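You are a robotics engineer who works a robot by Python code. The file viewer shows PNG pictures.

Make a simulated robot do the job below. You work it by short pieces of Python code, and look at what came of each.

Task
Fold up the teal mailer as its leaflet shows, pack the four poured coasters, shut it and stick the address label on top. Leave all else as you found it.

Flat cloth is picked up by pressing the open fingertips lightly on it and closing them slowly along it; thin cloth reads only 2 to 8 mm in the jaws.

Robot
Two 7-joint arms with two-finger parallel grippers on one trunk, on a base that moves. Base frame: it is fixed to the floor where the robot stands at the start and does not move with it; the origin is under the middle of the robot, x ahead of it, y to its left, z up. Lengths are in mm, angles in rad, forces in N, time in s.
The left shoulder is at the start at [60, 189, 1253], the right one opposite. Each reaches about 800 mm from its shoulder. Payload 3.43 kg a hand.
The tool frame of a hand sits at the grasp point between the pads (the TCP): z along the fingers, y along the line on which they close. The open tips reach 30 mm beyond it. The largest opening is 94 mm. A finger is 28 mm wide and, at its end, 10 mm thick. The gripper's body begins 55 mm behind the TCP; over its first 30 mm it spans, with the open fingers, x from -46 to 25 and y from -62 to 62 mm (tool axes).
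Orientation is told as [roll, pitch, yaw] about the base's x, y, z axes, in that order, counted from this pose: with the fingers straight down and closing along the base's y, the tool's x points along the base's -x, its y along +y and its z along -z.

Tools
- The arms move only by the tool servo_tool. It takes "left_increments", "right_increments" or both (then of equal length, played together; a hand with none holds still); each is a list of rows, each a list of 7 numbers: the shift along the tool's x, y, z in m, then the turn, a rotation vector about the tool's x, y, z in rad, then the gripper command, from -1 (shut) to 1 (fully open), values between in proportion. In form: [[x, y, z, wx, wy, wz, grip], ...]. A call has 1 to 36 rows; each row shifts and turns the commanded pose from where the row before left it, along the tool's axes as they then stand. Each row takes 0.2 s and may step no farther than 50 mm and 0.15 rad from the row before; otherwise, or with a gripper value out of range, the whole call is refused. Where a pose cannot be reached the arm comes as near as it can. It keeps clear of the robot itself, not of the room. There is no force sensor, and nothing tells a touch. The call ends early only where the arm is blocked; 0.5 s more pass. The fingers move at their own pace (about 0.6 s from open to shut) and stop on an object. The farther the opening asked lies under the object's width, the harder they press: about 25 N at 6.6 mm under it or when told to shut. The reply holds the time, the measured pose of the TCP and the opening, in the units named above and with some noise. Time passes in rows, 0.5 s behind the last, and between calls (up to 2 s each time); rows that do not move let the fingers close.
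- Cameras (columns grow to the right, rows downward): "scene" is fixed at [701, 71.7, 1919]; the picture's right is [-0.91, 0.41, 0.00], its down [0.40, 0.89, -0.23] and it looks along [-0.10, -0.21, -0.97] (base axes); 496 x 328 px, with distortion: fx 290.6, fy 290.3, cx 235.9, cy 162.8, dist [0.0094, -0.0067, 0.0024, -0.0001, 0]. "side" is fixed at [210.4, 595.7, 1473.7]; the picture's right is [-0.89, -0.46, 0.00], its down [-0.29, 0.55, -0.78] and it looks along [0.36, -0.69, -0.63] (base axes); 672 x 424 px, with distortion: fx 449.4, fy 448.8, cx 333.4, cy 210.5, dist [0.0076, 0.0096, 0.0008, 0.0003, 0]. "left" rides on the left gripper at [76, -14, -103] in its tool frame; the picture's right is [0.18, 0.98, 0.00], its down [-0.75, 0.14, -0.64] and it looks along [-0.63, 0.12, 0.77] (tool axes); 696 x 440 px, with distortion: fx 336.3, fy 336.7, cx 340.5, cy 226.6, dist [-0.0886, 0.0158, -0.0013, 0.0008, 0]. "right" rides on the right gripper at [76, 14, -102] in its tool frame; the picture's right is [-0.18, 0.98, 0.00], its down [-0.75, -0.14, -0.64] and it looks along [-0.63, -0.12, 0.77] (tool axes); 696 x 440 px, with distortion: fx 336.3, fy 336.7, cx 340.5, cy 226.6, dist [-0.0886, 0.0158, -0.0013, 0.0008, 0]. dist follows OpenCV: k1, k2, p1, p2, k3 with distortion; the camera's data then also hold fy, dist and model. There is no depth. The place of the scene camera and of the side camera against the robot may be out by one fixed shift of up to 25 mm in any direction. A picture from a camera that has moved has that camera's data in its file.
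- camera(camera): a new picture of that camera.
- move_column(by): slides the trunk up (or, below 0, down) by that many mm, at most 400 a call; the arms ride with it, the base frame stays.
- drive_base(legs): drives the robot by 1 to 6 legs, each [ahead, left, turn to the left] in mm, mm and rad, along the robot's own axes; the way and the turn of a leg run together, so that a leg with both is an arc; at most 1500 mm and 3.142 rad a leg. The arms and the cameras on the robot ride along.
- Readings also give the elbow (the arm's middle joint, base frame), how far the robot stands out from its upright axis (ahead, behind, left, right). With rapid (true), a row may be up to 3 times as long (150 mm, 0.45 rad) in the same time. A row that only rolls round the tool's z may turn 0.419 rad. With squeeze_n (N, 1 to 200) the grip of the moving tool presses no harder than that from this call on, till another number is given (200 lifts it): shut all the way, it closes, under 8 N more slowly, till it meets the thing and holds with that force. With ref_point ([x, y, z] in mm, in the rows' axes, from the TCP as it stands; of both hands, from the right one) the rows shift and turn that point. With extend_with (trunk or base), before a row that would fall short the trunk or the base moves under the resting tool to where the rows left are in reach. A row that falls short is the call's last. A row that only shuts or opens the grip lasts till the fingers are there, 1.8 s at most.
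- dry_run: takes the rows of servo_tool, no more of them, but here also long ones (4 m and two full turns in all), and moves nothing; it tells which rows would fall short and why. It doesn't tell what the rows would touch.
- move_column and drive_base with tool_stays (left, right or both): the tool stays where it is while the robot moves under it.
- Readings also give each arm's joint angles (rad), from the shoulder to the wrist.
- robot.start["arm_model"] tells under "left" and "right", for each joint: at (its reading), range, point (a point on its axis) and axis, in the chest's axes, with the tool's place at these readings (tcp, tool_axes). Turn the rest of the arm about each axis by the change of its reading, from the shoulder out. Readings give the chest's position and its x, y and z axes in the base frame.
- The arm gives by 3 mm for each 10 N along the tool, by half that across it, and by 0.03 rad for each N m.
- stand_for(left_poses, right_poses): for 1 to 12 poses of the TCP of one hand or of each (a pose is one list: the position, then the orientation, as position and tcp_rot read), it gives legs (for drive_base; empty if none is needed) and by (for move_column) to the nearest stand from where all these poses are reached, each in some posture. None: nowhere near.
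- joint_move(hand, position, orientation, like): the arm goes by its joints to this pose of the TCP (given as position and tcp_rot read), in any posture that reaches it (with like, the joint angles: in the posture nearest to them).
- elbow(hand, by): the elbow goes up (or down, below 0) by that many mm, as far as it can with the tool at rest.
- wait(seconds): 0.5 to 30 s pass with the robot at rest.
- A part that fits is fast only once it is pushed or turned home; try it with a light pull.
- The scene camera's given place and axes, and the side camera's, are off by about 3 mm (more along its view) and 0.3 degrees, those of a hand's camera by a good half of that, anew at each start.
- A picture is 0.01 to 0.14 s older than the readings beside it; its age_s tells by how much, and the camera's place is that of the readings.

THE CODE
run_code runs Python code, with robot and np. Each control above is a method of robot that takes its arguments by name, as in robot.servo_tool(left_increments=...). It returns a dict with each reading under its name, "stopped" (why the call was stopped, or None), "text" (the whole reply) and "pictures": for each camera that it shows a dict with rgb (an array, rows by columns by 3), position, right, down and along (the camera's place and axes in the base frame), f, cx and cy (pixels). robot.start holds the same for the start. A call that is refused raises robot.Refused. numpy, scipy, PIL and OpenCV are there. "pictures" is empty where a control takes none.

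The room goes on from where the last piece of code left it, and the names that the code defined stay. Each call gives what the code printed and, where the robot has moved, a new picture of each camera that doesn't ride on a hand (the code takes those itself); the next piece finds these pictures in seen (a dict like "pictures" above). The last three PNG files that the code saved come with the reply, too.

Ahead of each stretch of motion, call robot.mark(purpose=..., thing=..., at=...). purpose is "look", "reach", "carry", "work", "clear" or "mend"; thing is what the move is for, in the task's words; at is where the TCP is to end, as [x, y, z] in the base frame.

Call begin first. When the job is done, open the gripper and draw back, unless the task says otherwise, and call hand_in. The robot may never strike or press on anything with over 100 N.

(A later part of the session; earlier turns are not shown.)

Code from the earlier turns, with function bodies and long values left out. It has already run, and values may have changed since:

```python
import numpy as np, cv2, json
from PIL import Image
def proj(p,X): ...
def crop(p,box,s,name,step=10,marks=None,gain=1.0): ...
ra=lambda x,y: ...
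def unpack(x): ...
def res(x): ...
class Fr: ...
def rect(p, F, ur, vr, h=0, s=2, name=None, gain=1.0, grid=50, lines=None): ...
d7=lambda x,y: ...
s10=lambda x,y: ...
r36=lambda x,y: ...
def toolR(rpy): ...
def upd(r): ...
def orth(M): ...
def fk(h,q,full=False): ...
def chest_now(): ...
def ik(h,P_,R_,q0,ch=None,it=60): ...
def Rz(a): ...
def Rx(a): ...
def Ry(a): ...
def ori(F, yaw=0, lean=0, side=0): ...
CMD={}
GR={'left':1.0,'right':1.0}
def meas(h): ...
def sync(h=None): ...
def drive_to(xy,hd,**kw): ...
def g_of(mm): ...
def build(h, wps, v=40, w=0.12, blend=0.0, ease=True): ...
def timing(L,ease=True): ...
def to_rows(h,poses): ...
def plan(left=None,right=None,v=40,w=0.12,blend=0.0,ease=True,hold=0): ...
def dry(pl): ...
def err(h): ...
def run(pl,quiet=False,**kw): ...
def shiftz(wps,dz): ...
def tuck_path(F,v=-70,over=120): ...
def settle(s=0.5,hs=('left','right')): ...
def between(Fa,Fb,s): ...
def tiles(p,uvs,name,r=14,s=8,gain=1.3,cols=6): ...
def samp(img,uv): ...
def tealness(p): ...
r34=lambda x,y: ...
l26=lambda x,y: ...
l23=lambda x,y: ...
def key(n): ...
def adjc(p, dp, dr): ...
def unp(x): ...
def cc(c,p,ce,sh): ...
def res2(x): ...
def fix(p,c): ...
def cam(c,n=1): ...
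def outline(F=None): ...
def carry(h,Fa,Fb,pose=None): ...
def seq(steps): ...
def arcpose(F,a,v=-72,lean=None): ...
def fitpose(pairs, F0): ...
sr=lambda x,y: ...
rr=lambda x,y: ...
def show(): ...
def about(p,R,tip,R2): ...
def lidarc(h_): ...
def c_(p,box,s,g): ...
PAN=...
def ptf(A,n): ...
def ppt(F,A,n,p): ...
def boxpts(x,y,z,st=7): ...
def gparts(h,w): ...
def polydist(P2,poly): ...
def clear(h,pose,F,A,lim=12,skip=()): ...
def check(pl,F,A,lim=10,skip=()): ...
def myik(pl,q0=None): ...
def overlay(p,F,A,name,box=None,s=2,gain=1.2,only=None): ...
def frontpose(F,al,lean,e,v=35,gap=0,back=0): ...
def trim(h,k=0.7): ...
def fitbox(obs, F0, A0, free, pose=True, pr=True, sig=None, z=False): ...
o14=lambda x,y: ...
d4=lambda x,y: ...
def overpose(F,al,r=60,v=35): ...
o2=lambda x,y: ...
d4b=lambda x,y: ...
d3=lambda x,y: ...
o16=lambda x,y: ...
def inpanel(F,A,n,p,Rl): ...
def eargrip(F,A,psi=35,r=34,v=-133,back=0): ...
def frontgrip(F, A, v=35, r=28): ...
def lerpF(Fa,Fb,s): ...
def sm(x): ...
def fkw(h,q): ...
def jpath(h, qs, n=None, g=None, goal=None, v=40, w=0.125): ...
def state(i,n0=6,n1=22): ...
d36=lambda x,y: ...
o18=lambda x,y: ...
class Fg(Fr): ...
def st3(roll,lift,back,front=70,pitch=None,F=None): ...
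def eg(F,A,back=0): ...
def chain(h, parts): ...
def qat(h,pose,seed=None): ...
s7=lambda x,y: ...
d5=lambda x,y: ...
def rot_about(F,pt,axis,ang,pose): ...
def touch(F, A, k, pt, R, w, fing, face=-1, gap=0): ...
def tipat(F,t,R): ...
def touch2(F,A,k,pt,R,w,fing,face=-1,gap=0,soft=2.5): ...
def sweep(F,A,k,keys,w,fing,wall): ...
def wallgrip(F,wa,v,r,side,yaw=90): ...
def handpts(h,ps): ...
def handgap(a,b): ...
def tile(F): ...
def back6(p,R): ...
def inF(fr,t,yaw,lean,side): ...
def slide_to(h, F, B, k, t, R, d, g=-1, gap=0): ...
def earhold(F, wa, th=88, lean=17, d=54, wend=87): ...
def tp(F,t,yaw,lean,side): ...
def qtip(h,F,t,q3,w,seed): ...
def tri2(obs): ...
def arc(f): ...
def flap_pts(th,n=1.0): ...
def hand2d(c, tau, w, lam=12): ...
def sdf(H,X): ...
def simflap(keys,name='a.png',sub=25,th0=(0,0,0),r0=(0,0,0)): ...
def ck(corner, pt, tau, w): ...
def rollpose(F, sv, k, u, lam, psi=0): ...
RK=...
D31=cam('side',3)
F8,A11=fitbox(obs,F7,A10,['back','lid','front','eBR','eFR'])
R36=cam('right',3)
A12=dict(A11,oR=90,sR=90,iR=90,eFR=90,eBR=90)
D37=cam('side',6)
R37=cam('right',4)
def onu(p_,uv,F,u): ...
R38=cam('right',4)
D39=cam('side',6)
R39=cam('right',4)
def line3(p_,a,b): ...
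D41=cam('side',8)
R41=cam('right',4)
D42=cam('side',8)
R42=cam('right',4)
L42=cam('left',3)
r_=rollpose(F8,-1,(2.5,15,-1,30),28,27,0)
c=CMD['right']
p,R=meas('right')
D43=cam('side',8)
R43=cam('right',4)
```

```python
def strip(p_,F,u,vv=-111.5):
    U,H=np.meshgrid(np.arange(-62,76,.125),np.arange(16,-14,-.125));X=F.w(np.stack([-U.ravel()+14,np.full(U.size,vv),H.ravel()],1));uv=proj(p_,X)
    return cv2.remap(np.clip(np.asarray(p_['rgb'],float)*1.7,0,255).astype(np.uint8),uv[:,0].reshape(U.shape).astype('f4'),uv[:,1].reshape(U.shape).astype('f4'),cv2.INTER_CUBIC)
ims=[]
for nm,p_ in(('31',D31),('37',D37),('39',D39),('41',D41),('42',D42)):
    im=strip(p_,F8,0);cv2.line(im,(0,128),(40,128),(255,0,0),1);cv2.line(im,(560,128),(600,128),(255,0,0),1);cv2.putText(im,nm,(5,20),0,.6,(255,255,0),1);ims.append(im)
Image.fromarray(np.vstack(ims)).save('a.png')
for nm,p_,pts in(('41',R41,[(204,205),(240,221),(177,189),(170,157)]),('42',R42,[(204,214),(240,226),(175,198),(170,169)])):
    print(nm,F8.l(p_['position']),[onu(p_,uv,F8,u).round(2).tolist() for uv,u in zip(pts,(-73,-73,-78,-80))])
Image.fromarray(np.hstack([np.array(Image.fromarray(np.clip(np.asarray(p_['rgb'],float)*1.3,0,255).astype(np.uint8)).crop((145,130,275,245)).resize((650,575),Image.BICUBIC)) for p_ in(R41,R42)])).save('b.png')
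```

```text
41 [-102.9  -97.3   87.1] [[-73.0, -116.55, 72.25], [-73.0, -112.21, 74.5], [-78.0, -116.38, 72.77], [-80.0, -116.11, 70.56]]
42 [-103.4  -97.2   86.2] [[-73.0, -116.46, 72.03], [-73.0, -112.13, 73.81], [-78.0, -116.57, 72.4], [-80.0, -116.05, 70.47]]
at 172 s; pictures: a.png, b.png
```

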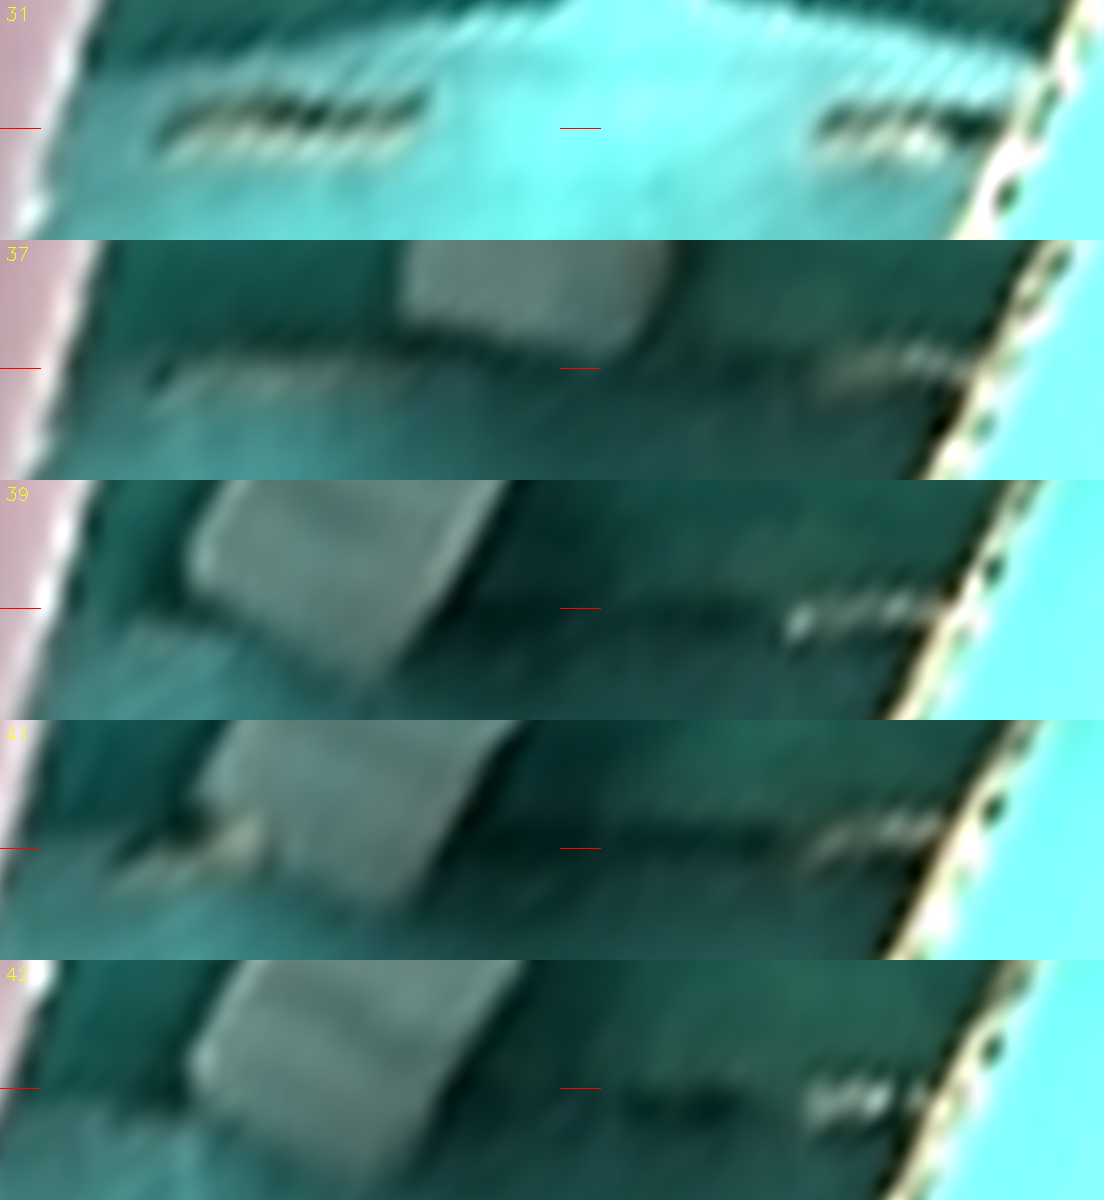

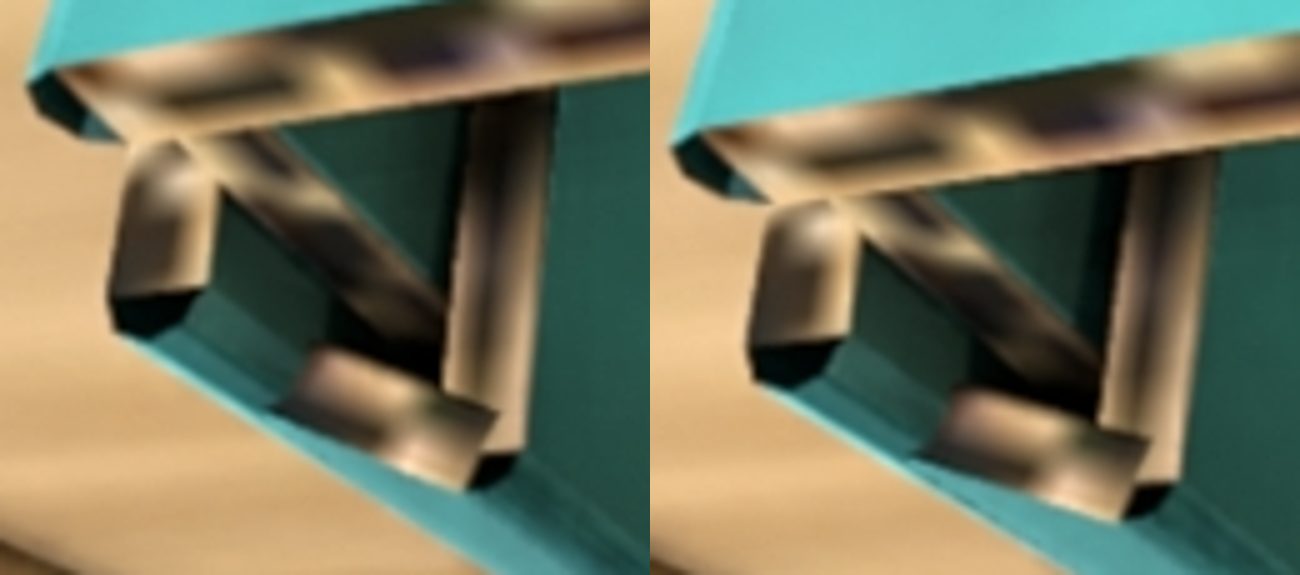

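```python
def cr(p_,box,s,g=1.5): return np.array(Image.fromarray(np.clip(np.asarray(p_['rgb'],float)*g,0,255).astype(np.uint8)).crop(box).resize(((box[2]-box[0])*s,(box[3]-box[1])*s),Image.BICUBIC))
def onplane(p_,F,u,vr,hr,s=24,g=1.5):
    V,H=np.meshgrid(np.arange(vr[1],vr[0],-1/s),np.arange(hr[1],hr[0],-1/s));uv=proj(p_,F.w(np.stack([np.full(V.size,u),V.ravel(),H.ravel()],1)))
    im=cv2.remap(np.clip(np.asarray(p_['rgb'],float)*g,0,255).astype(np.uint8),uv[:,0].reshape(V.shape).astype('f4'),uv[:,1].reshape(V.shape).astype('f4'),cv2.INTER_CUBIC)
    for h_ in range(int(hr[0])+1,int(hr[1]),2): cv2.putText(im,str(h_),(0,int((hr[1]-h_)*s)+4),0,.4,(255,255,0),1)
    return im
ims=[onplane(p_,F8,-73,(-128,-106),(56,82),s=18) for p_ in(R36,R37,R38,R39,R41,R42)]
Image.fromarray(np.vstack([np.hstack(ims[:3]),np.hstack(ims[3:])])).save('a.png')
```

```text
at 172 s; pictures: a.png
```

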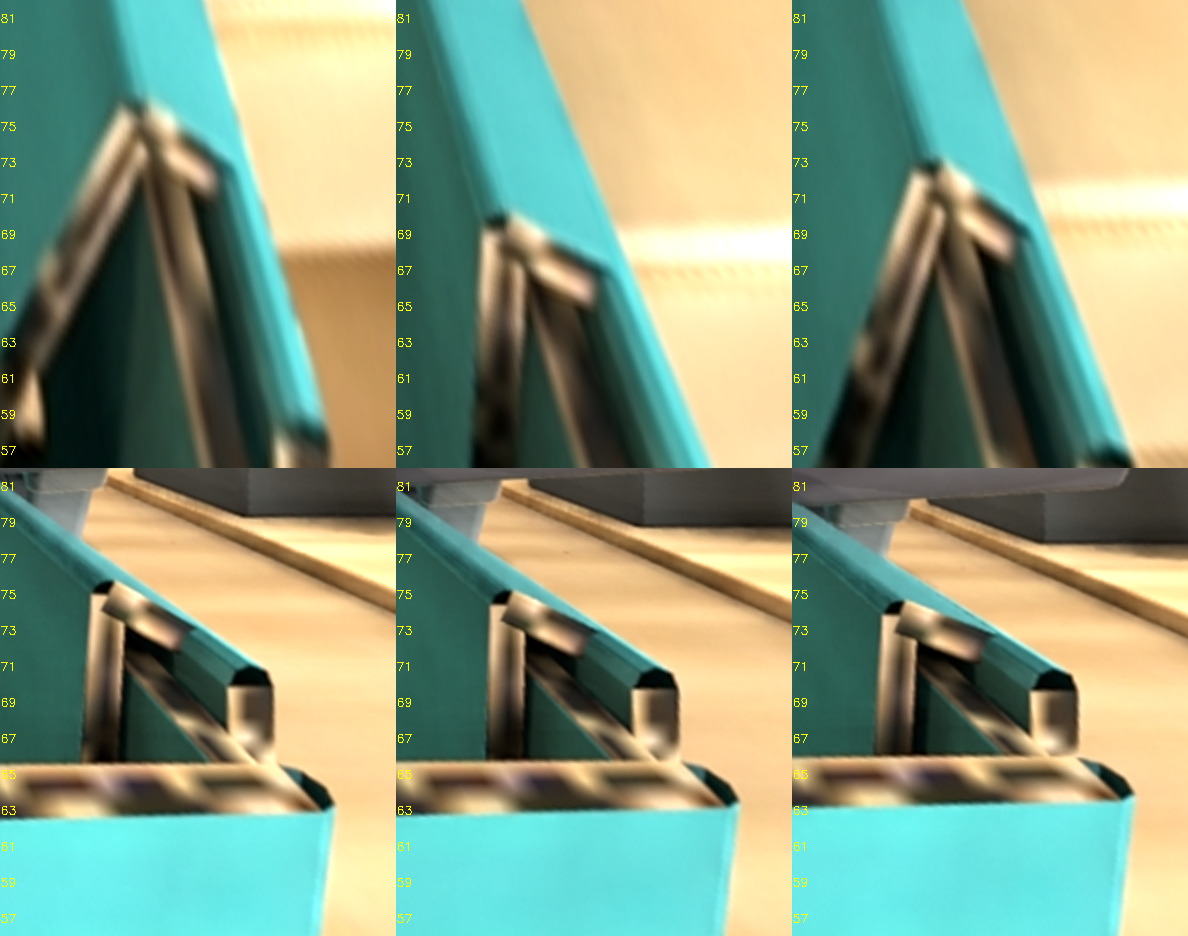

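```python
RK8=[((1,14,-3,22),31,30,0),((-.5,9.5,-4,15.7),33,31,0)]
rp8=[rollpose(F8,-1,*k) for k in RK8]
robot.mark(purpose='mend',thing='right side wall of the mailer (press the tabs into their slots)',at=rp8[-1][0].tolist())
r=run({'right':rp8+[rp8[-1]]})
p,R=meas('right');print('tip',F8.l(p+R[:,2]*29.5),'palm edge',F8.l(p+R@[25,0,-55]))
p,R=meas('left');print('left tip',F8.l(p+R[:,2]*29.5))
D44=cam('side',6);R44=cam('right',3);S44=cam('scene',4);L44=cam('left',3)
overlay(D44,F8,A12,'a.png',box=(220,90,480,400),s=3.3)
overlay(L44,F8,A12,'b.png',s=2,gain=1.5)
Image.fromarray(np.hstack([onplane(p_,F8,-73,(-128,-106),(56,82),s=18) for p_ in(R39,R42,R44)])).save('c.png')
```

```text
left err [-0.8 -1.1  2.8] [10.1 31.7 -3.2] open 25.7 q [-0.21, 0.56, 1.67, 0.51, -1.03, 0.08, 1.19]
right err [-1.3 -0.7  0.5] [12.4  3.   1.3] open 14.9 q [-0.31, 1.15, 0.4, 1.77, 0.34, -0.71, -0.0]
tip [  31.8 -117.7   17.1] palm edge [ -32.8 -114.3   76.9]
left tip [ 32.3 115.2  14. ]
at 173 s; pictures: scene, side, a.png, b.png, c.png
```

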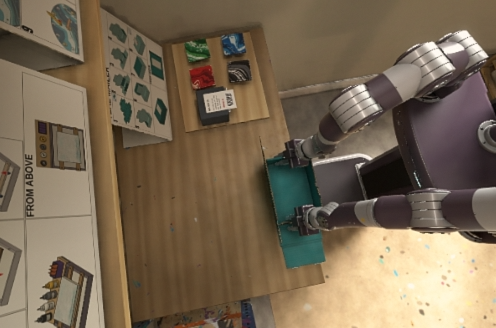

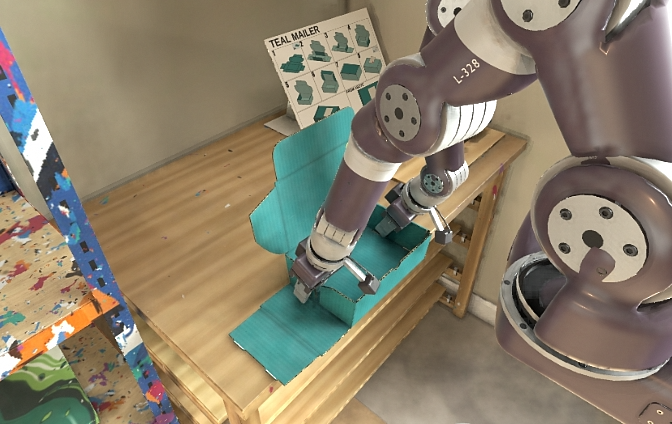

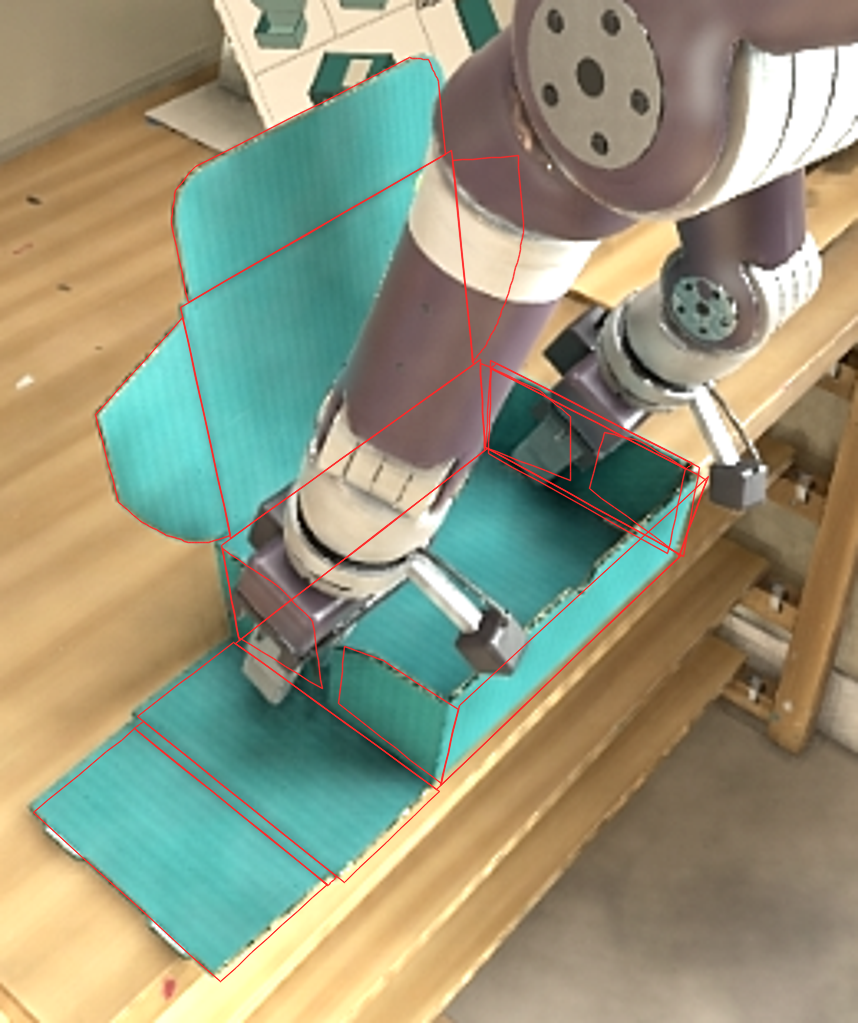

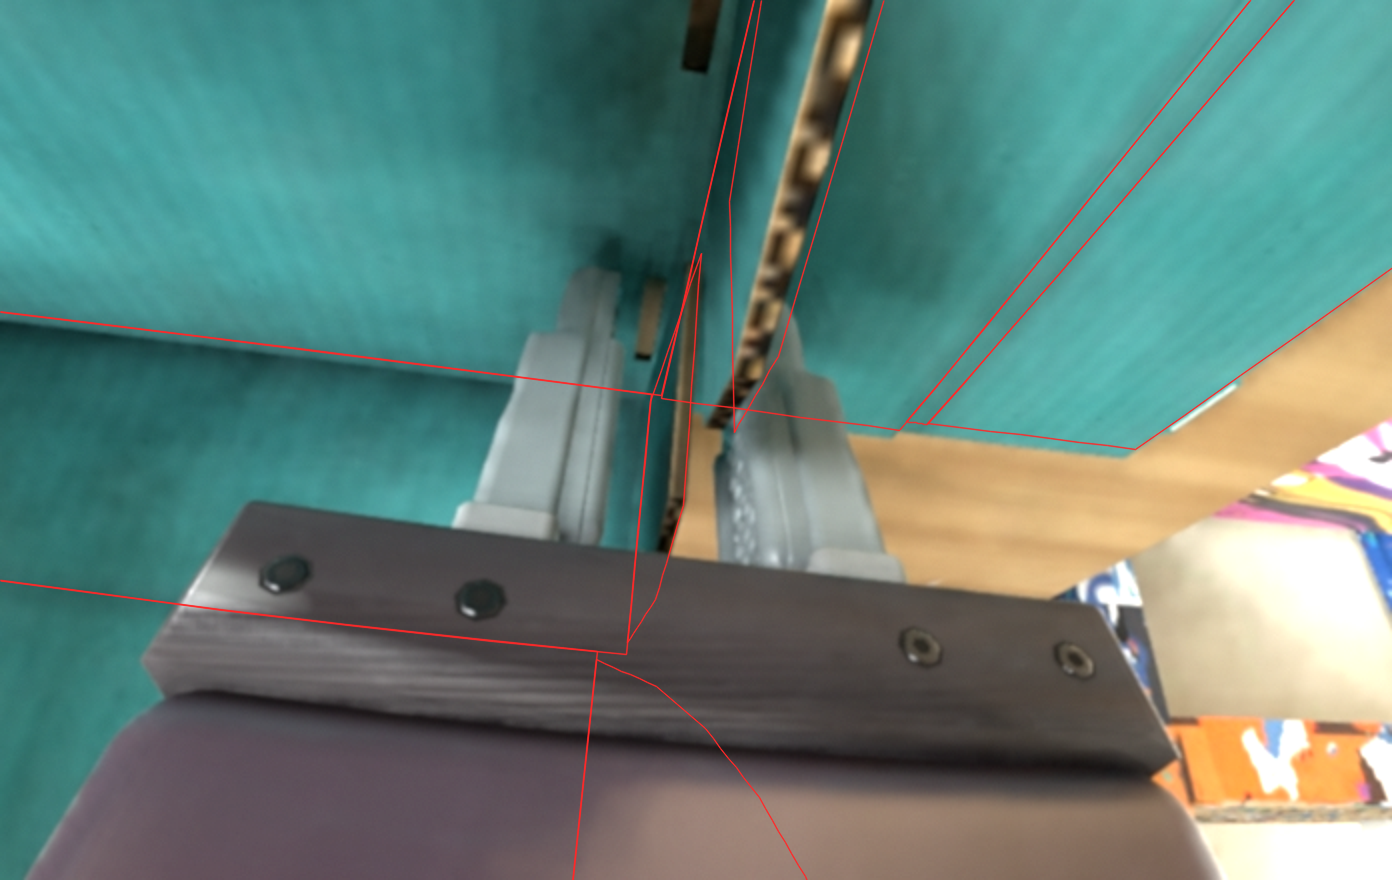

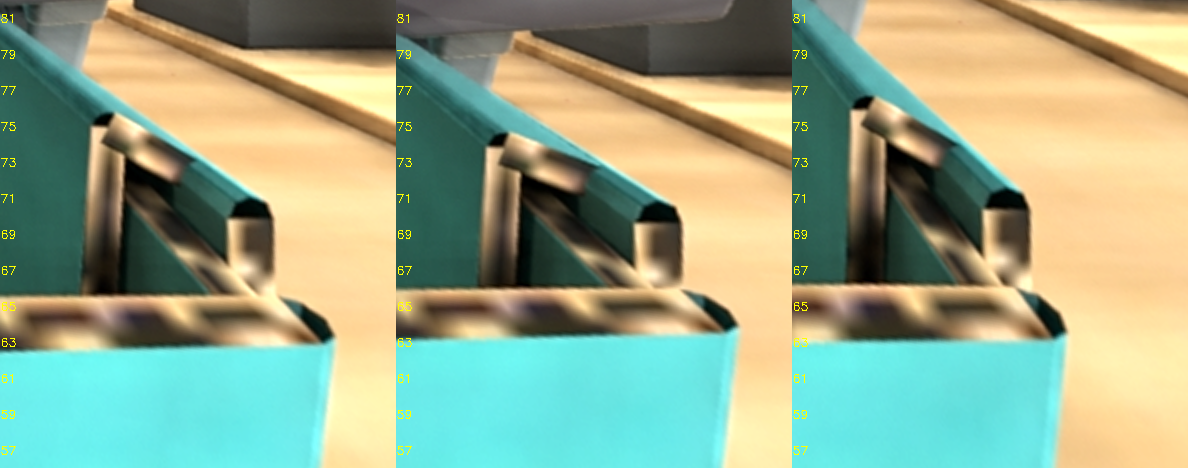

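```python
import inspect
for k in PAN: print(k,PAN[k][:3],np.array(PAN[k][3]).round(1).tolist())
```

```text
floor (None, None, None) [[76.3, 117.0], [76.3, -117.0], [-76.3, -117.0], [-76.3, 117.0]]
front ('floor', (-76.3, 0), (0, 1, 0)) [[-76.3, 114.0], [-149.7, 114.0], [-149.7, -114.0], [-76.3, -114.0]]
back ('floor', (76.3, 0), (0, -1, 0)) [[76.3, 114.0], [149.0, 114.0], [149.0, -114.0], [76.3, -114.0]]
lid ('back', (149, 0), (0, -1, 0)) [[149.0, 106.8], [297.3, 106.8], [297.3, -106.8], [149.0, -106.8]]
tuck ('lid', (297.3, 0), (0, -1, 0)) [[297.3, 101.5], [342.0, 101.5], [357.0, 95.0], [363.5, 80.0], [363.5, -80.0], [357.0, -95.0], [342.0, -101.5], [297.3, -101.5]]
eFL ('front', (0, 114), (1, 0, 0)) [[-78.8, 114.0], [-82.8, 184.5], [-133.3, 185.0], [-143.9, 161.0], [-146.3, 114.0]]
eBL ('back', (0, 114), (1, 0, 0)) [[78.8, 114.0], [82.8, 184.5], [133.3, 185.0], [143.9, 161.0], [146.3, 114.0]]
dL ('lid', (0, 106.8), (1, 0, 0)) [[151.0, 106.8], [156.0, 122.0], [165.0, 135.0], [180.0, 149.0], [197.0, 161.0], [214.5, 170.3], [268.0, 170.3], [291.0, 106.8]]
oL ('floor', (0, 117), (1, 0, 0)) [[78.0, 117.0], [78.0, 190.3], [-78.0, 190.3], [-78.0, 117.0]]
sL ('oL', (0, 190.3), (1, 0, 0)) [[73.0, 190.3], [73.0, 196.8], [-73.0, 196.8], [-73.0, 190.3]]
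iL ('sL', (0, 196.8), (1, 0, 0)) [[72.5, 196.8], [70.5, 267.7], [-70.5, 267.7], [-72.5, 196.8]]
eFR ('front', (0, -114), (-1, 0, 0)) [[-78.8, -114.0], [-82.8, -184.5], [-133.3, -185.0], [-143.9, -161.0], [-146.3, -114.0]]
eBR ('back', (0, -114), (-1, 0, 0)) [[78.8, -114.0], [82.8, -184.5], [133.3, -185.0], [143.9, -161.0], [146.3, -114.0]]
dR ('lid', (0, -106.8), (-1, 0, 0)) [[151.0, -106.8], [156.0, -122.0], [165.0, -135.0], [180.0, -149.0], [197.0, -161.0], [214.5, -170.3], [268.0, -170.3], [291.0, -106.8]]
oR ('floor', (0, -117), (-1, 0, 0)) [[78.0, -117.0], [78.0, -190.3], [-78.0, -190.3], [-78.0, -117.0]]
sR ('oR', (0, -190.3), (-1, 0, 0)) [[73.0, -190.3], [73.0, -196.8], [-73.0, -196.8], [-73.0, -190.3]]
iR ('sR', (0, -196.8), (-1, 0, 0)) [[72.5, -196.8], [70.5, -267.7], [-70.5, -267.7], [-72.5, -196.8]]
at 173 s; pictures: none, as the robot has not moved
```

```python
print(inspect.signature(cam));print(RK)
S=cam('side',4);Lc=cam('left',4);Rc=cam('right',4)
Image.fromarray(np.asarray(S['rgb']).astype(np.uint8)).resize((1344,848),Image.BICUBIC).save('s.png')
Image.fromarray(np.asarray(Lc['rgb']).astype(np.uint8)).resize((1392,880),Image.BICUBIC).save('l.png')
Image.fromarray(np.asarray(Rc['rgb']).astype(np.uint8)).resize((1392,880),Image.BICUBIC).save('r.png')
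show()
```

```text
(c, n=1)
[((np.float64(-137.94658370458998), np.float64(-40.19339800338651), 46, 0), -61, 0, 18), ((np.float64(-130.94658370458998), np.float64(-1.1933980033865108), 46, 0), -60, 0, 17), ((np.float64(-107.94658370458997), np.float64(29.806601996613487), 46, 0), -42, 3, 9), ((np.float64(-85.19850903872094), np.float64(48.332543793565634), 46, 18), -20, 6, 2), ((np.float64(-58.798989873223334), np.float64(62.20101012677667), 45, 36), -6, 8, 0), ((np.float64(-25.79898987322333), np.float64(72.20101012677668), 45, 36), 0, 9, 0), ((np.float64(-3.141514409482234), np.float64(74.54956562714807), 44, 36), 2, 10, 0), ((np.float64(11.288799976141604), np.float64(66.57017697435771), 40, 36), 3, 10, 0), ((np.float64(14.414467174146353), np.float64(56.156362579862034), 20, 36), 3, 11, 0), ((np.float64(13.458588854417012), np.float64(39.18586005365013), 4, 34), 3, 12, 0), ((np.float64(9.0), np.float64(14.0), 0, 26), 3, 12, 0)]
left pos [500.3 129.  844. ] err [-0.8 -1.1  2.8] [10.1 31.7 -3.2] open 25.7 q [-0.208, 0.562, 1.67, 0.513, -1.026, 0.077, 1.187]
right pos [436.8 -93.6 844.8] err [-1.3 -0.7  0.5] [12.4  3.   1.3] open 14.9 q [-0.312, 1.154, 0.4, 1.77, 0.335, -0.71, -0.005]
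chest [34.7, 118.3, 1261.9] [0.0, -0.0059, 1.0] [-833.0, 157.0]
at 173 s; pictures: s.png, l.png, r.png
```

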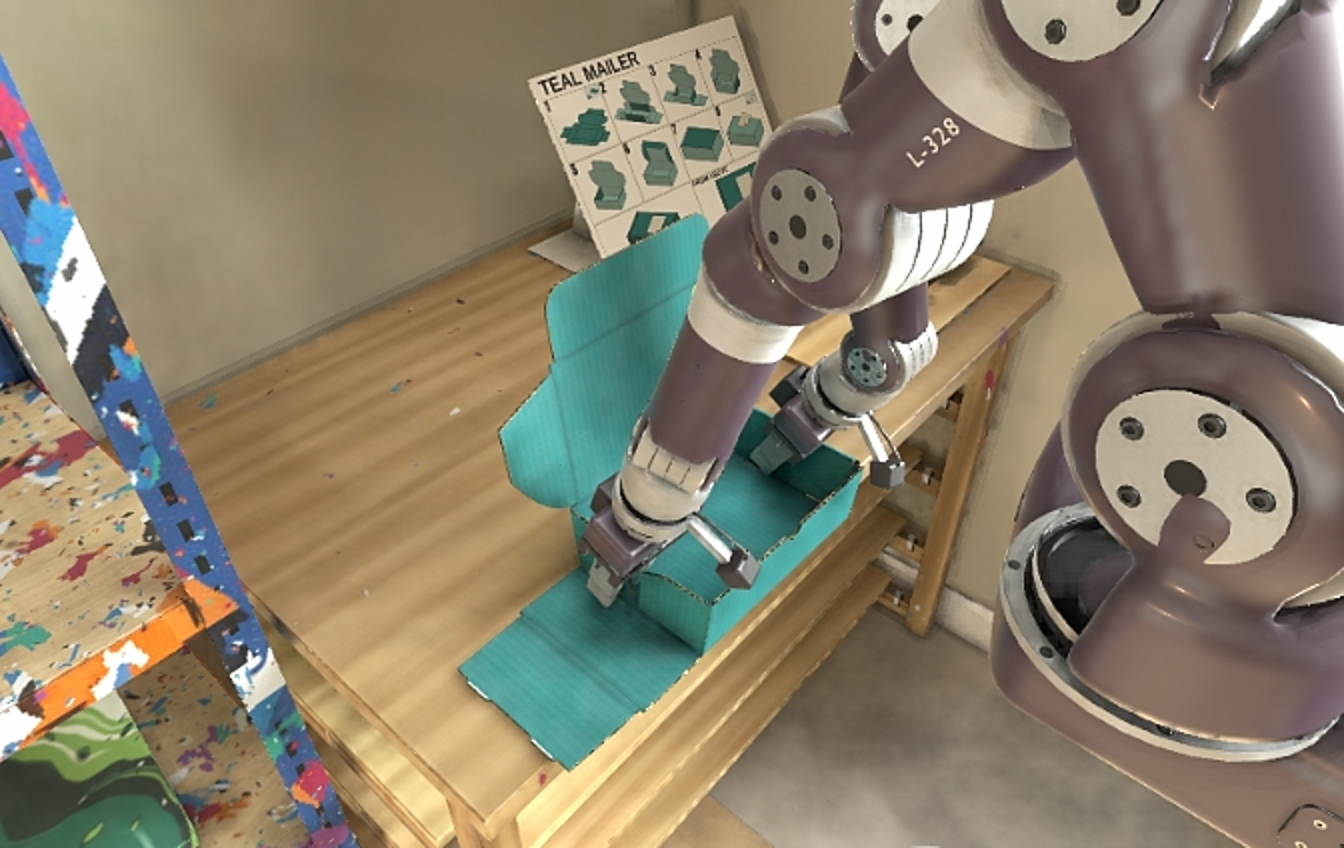

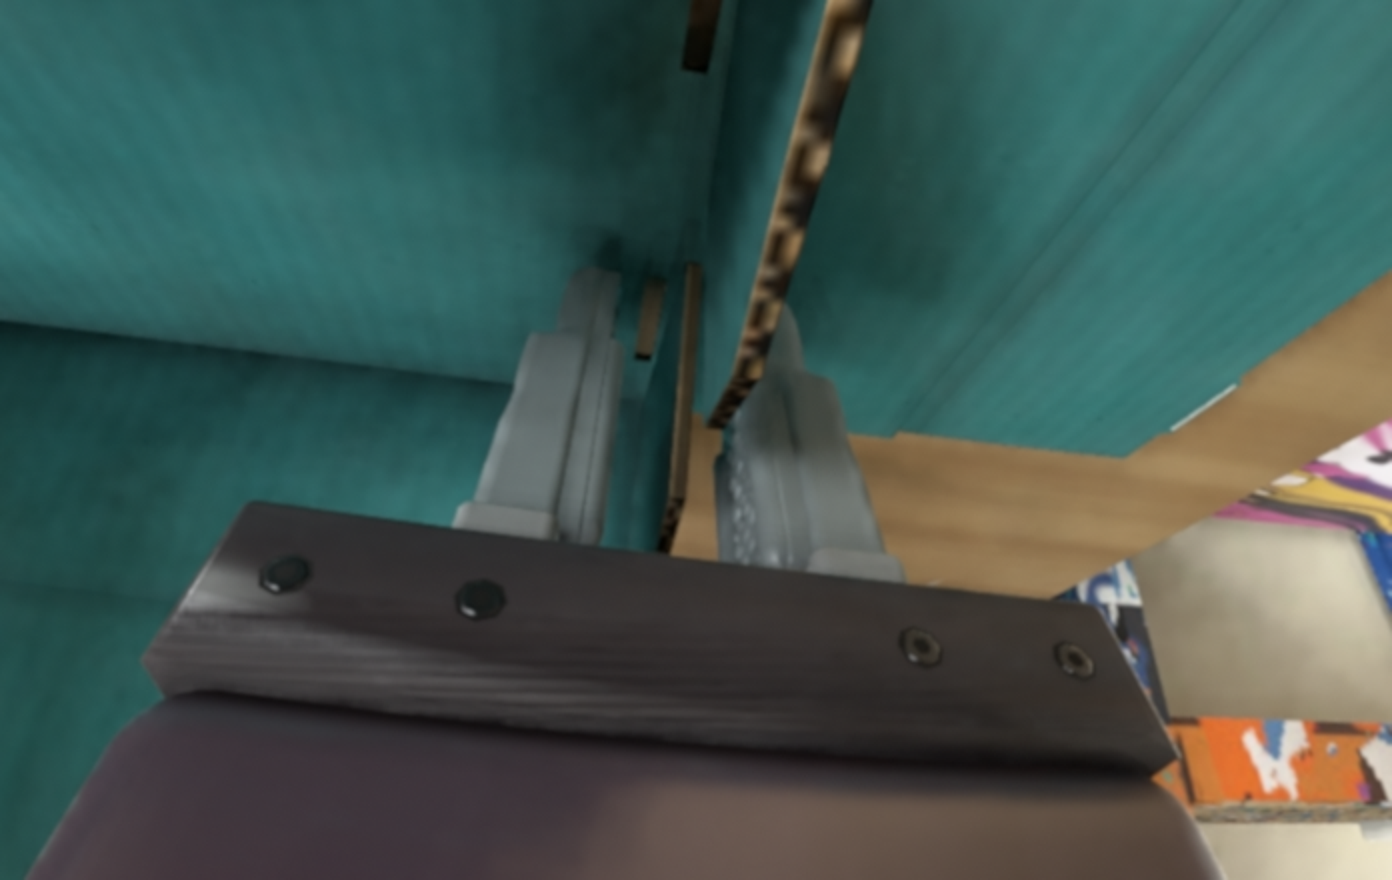

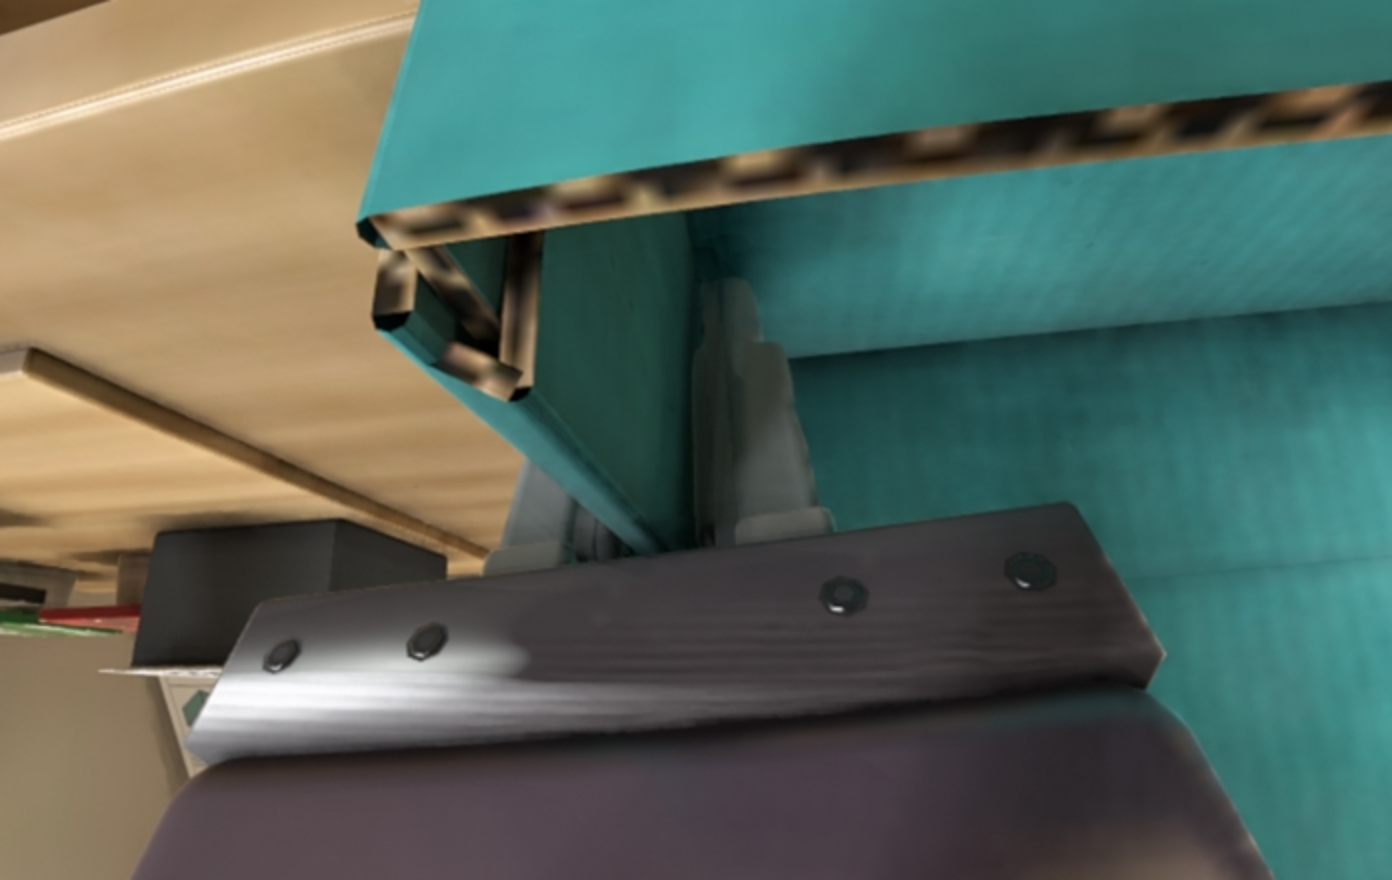

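```python
pL,RL=meas('left');print('tip',F8.l(pL+RL[:,2]*29.5),'axes',(F8.R.T@RL).round(3))
print('cmd tip',F8.l(CMD['left'][0]+CMD['left'][1][:,2]*29.5),(F8.R.T@CMD['left'][1]).round(3),GR)
for ang in (3,6):
    g=rot_about(F8,[76.3,0,0],[0,-1,0],ang,CMD['left'])
    print(ang,'tip',F8.l(g[0]+g[1][:,2]*29.5))
    pl=plan(left=[(g[0],g[1],g_of(4.5))],v=5,w=.04);dry(pl);myik(pl)
g=(CMD['left'][0]+F8.R@np.array([-3,0,-7.]),CMD['left'][1]);pl=plan(left=[(g[0],g[1],g_of(4.5))],v=5,w=.04);dry(pl);myik(pl)
overlay(S,F8,A12,'s.png',(220,90,460,400),4)
Image.fromarray(onplane(Rc,F8,-73,(-128,-100),(50,84))).save('r.png')
```

```text
tip [ 32.3 115.2  14. ] axes [[-0.9  0.   0.4]
 [ 0.   1.   0. ]
 [-0.3  0.  -0.9]]
cmd tip [ 33.7 116.5  11.6] [[-0.9  0.   0.4]
 [ 0.   1.   0. ]
 [-0.4  0.  -0.9]] {'left': -0.44680851063829785, 'right': -0.6659574468085107}
3 tip [ 33.1 116.5   9.3]
2 rows; dry: every row is in reach
left min [-0.22, 0.58, 1.63, 0.61, -2.58, 0.11, 2.57] max [-0.21, 0.58, 1.63, 0.63, -2.4, 0.16, 2.75] end [-0.22, 0.58, 1.63, 0.63, -2.58, 0.16, 2.75] maxstep 0.18 bad []
6 tip [ 32.7 116.5   7.1]
4 rows; dry: every row is in reach
left min [-0.23, 0.58, 1.62, 0.6, -2.74, 0.1, 2.47] max [-0.21, 0.6, 1.63, 0.66, -2.3, 0.25, 2.92] end [-0.23, 0.6, 1.63, 0.66, -2.74, 0.25, 2.92] maxstep 0.28 bad []
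3 rows; dry: every row is in reach
left min [-0.21, 0.58, 1.63, 0.57, -2.15, 0.08, 2.22] max [-0.21, 0.6, 1.63, 0.58, -2.06, 0.09, 2.32] end [-0.21, 0.6, 1.63, 0.57, -2.15, 0.09, 2.32] maxstep 0.07 bad []
at 173 s; pictures: scene, side, s.png, r.png
```

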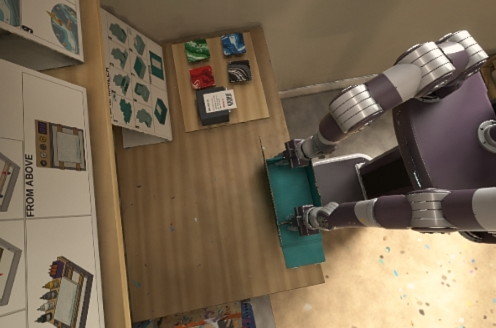

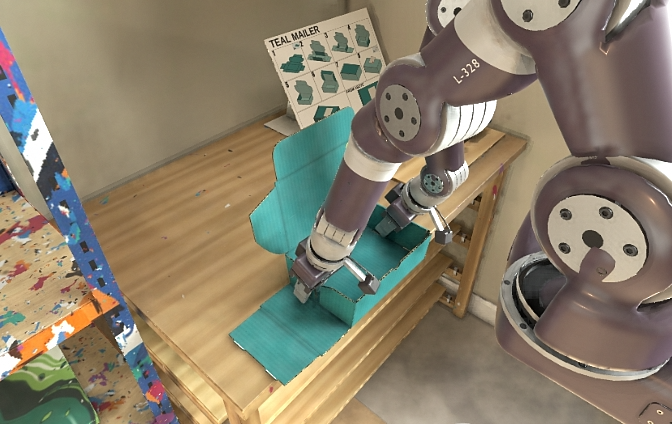

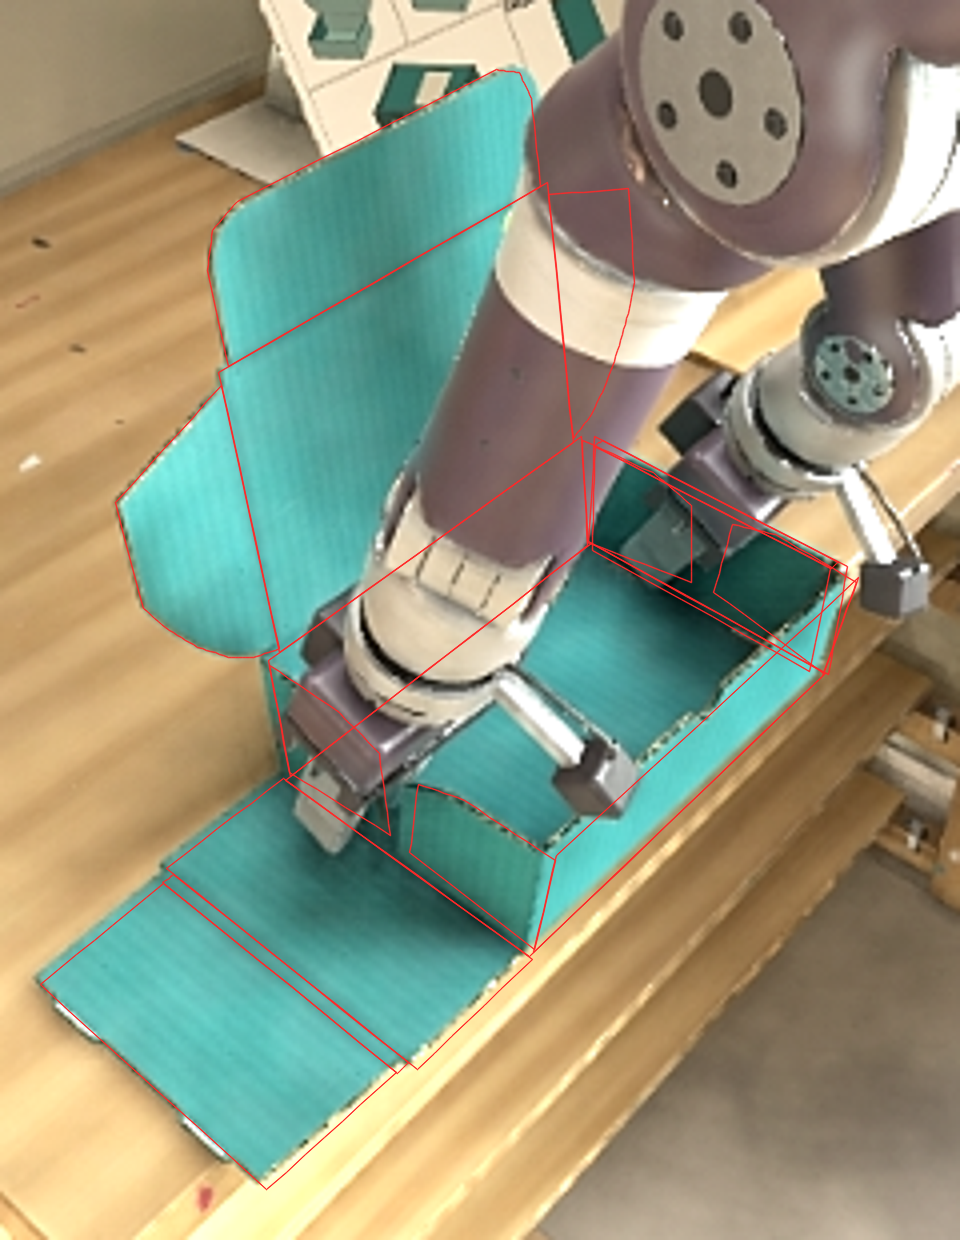

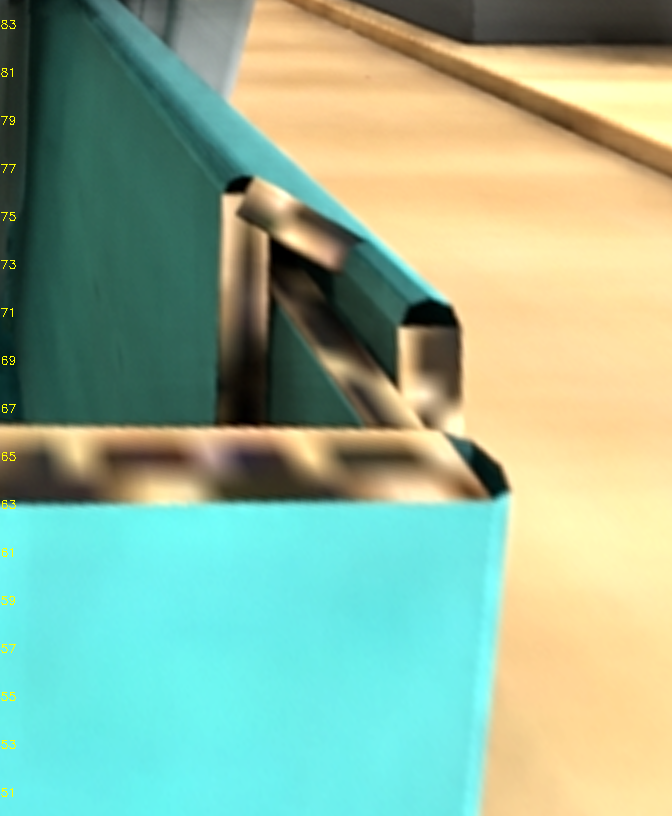

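```python
g=(CMD['left'][0]+F8.R@np.array([-4.5,-.5,-6.]),CMD['left'][1])
robot.mark(purpose='work',thing='back wall of the teal mailer (hold it upright by its ear)',at=g[0].tolist())
pl={'left':[(CMD['left'][0],CMD['left'][1],g_of(4.5))]+chain('left',[lambda:[(CMD['left'][0],CMD['left'][1],g_of(4.5))],lambda:plan(left=[(g[0],g[1],g_of(4.5))],v=4,w=.04)['left']])[1:]}
print(len(pl['left']));run(pl)
S=cam('side',4);Lc=cam('left',3);Rc=cam('right',4)
pL,RL=meas('left');print('tip',F8.l(pL+RL[:,2]*29.5))
B=dict(A12,back=90)
overlay(S,F8,B,'s.png',(220,60,460,400),3)
Image.fromarray(np.asarray(Lc['rgb']).astype(np.uint8)).resize((1044,660),Image.BICUBIC).save('l.png')
Image.fromarray(onplane(Rc,F8,-73,(-128,-100),(56,84))).save('r.png')
```

```text
4
left err [ 2.  -0.9  4.6] [ 2.8 23.3 -2. ] open 6.5 q [-0.21, 0.57, 1.7, 0.47, -1.07, 0.07, 1.23]
right err [-1.5 -0.3  0.1] [ 3.4  1.9 -2.8] open 15.5 q [-0.32, 1.16, 0.4, 1.77, 0.36, -0.71, -0.02]
tip [ 30.7 115.5   9.9]
at 175 s; pictures: scene, side, s.png, l.png, r.png
```

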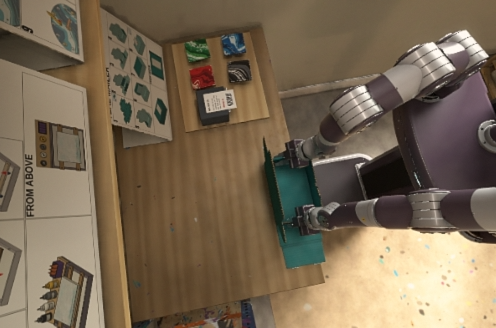

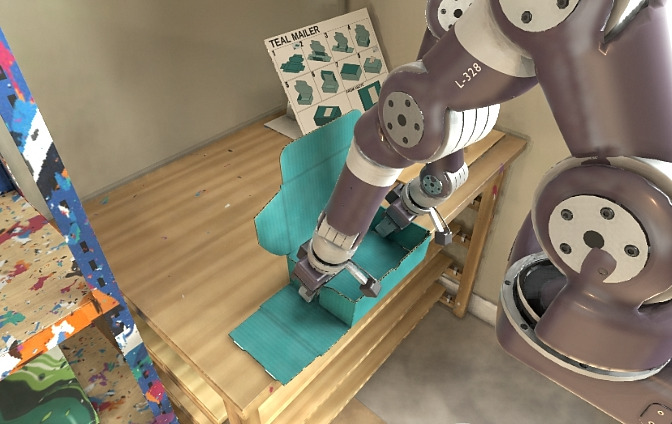

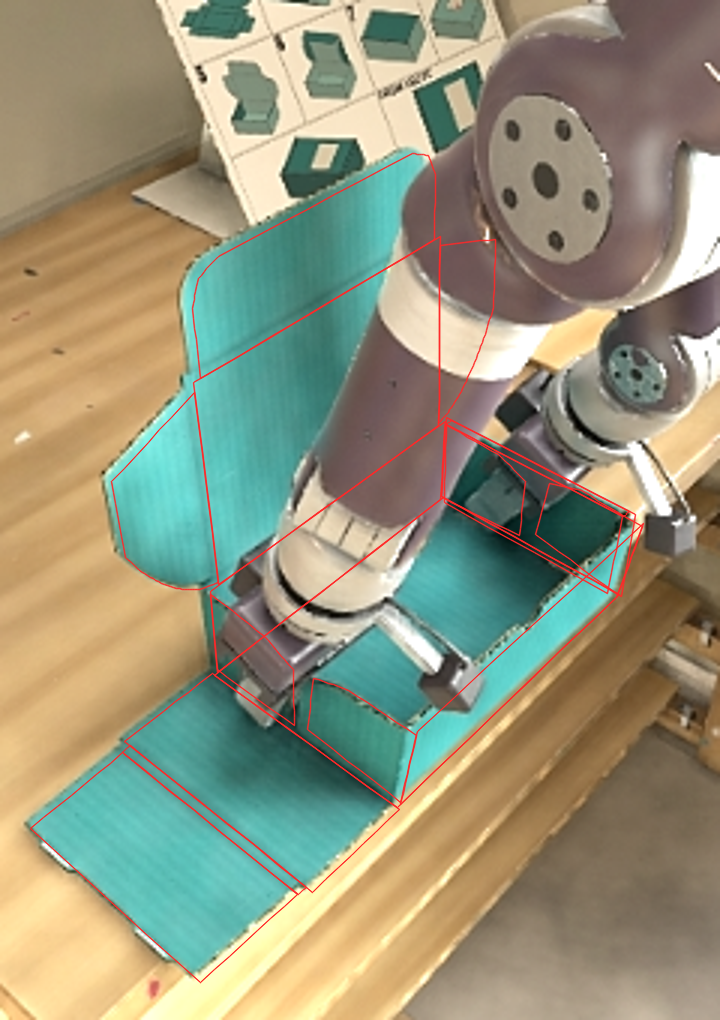

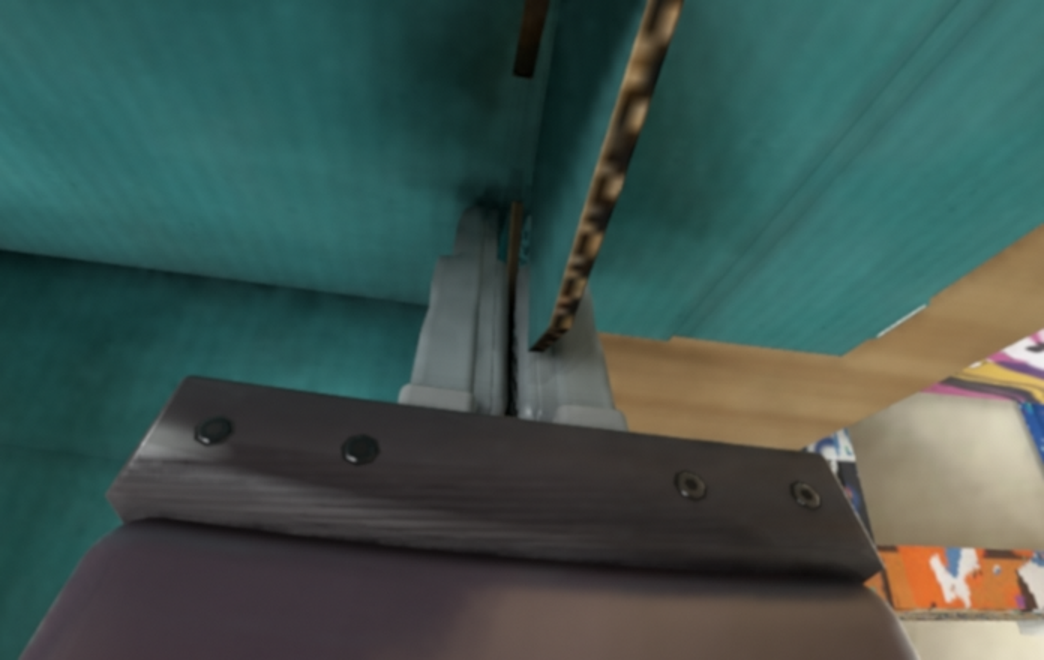

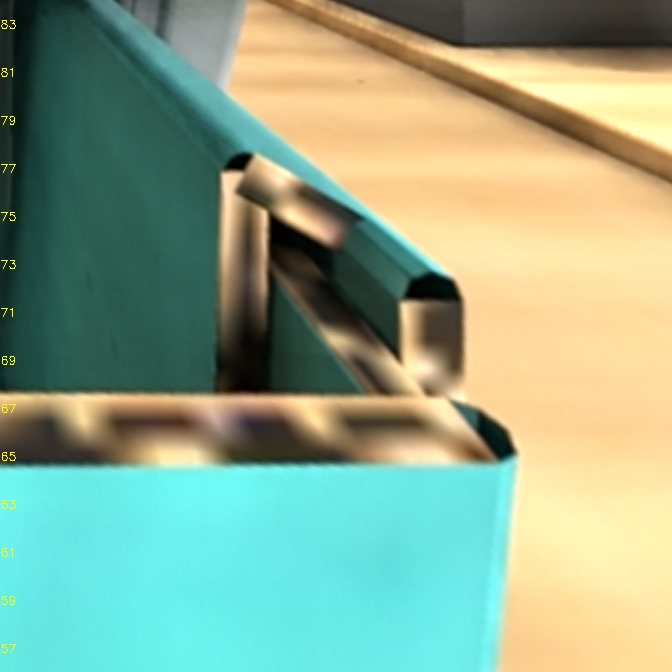

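```python
g=rollpose(F8,-1,(-.8,0,-4,15.7),33,31)
robot.mark(purpose='work',thing='right side wall of the teal mailer (press its tabs into the slots)',at=g[0].tolist())
pl=plan(right=[g],v=6,w=.04);print(len(pl['right']));run(pl)
Rc=cam('right',4);S=cam('side',3)
Image.fromarray(onplane(Rc,F8,-73,(-128,-100),(56,84))).save('r.png')
crop(Rc,(150,60,450,300),4,'r2.png',gain=1.8)
```

```text
3
left err [ 1.9 -1.   4.5] [ 2.6 22.4 -2. ] open 6.5 q [-0.21, 0.58, 1.7, 0.47, -1.09, 0.07, 1.25]
right err [-2.2  1.1  6.4] [10.2  8.6 -4.8] open 16.9 q [-0.32, 1.17, 0.39, 1.75, 0.35, -0.69, -0.02]
at 176 s; pictures: scene, side, r.png, r2.png
```

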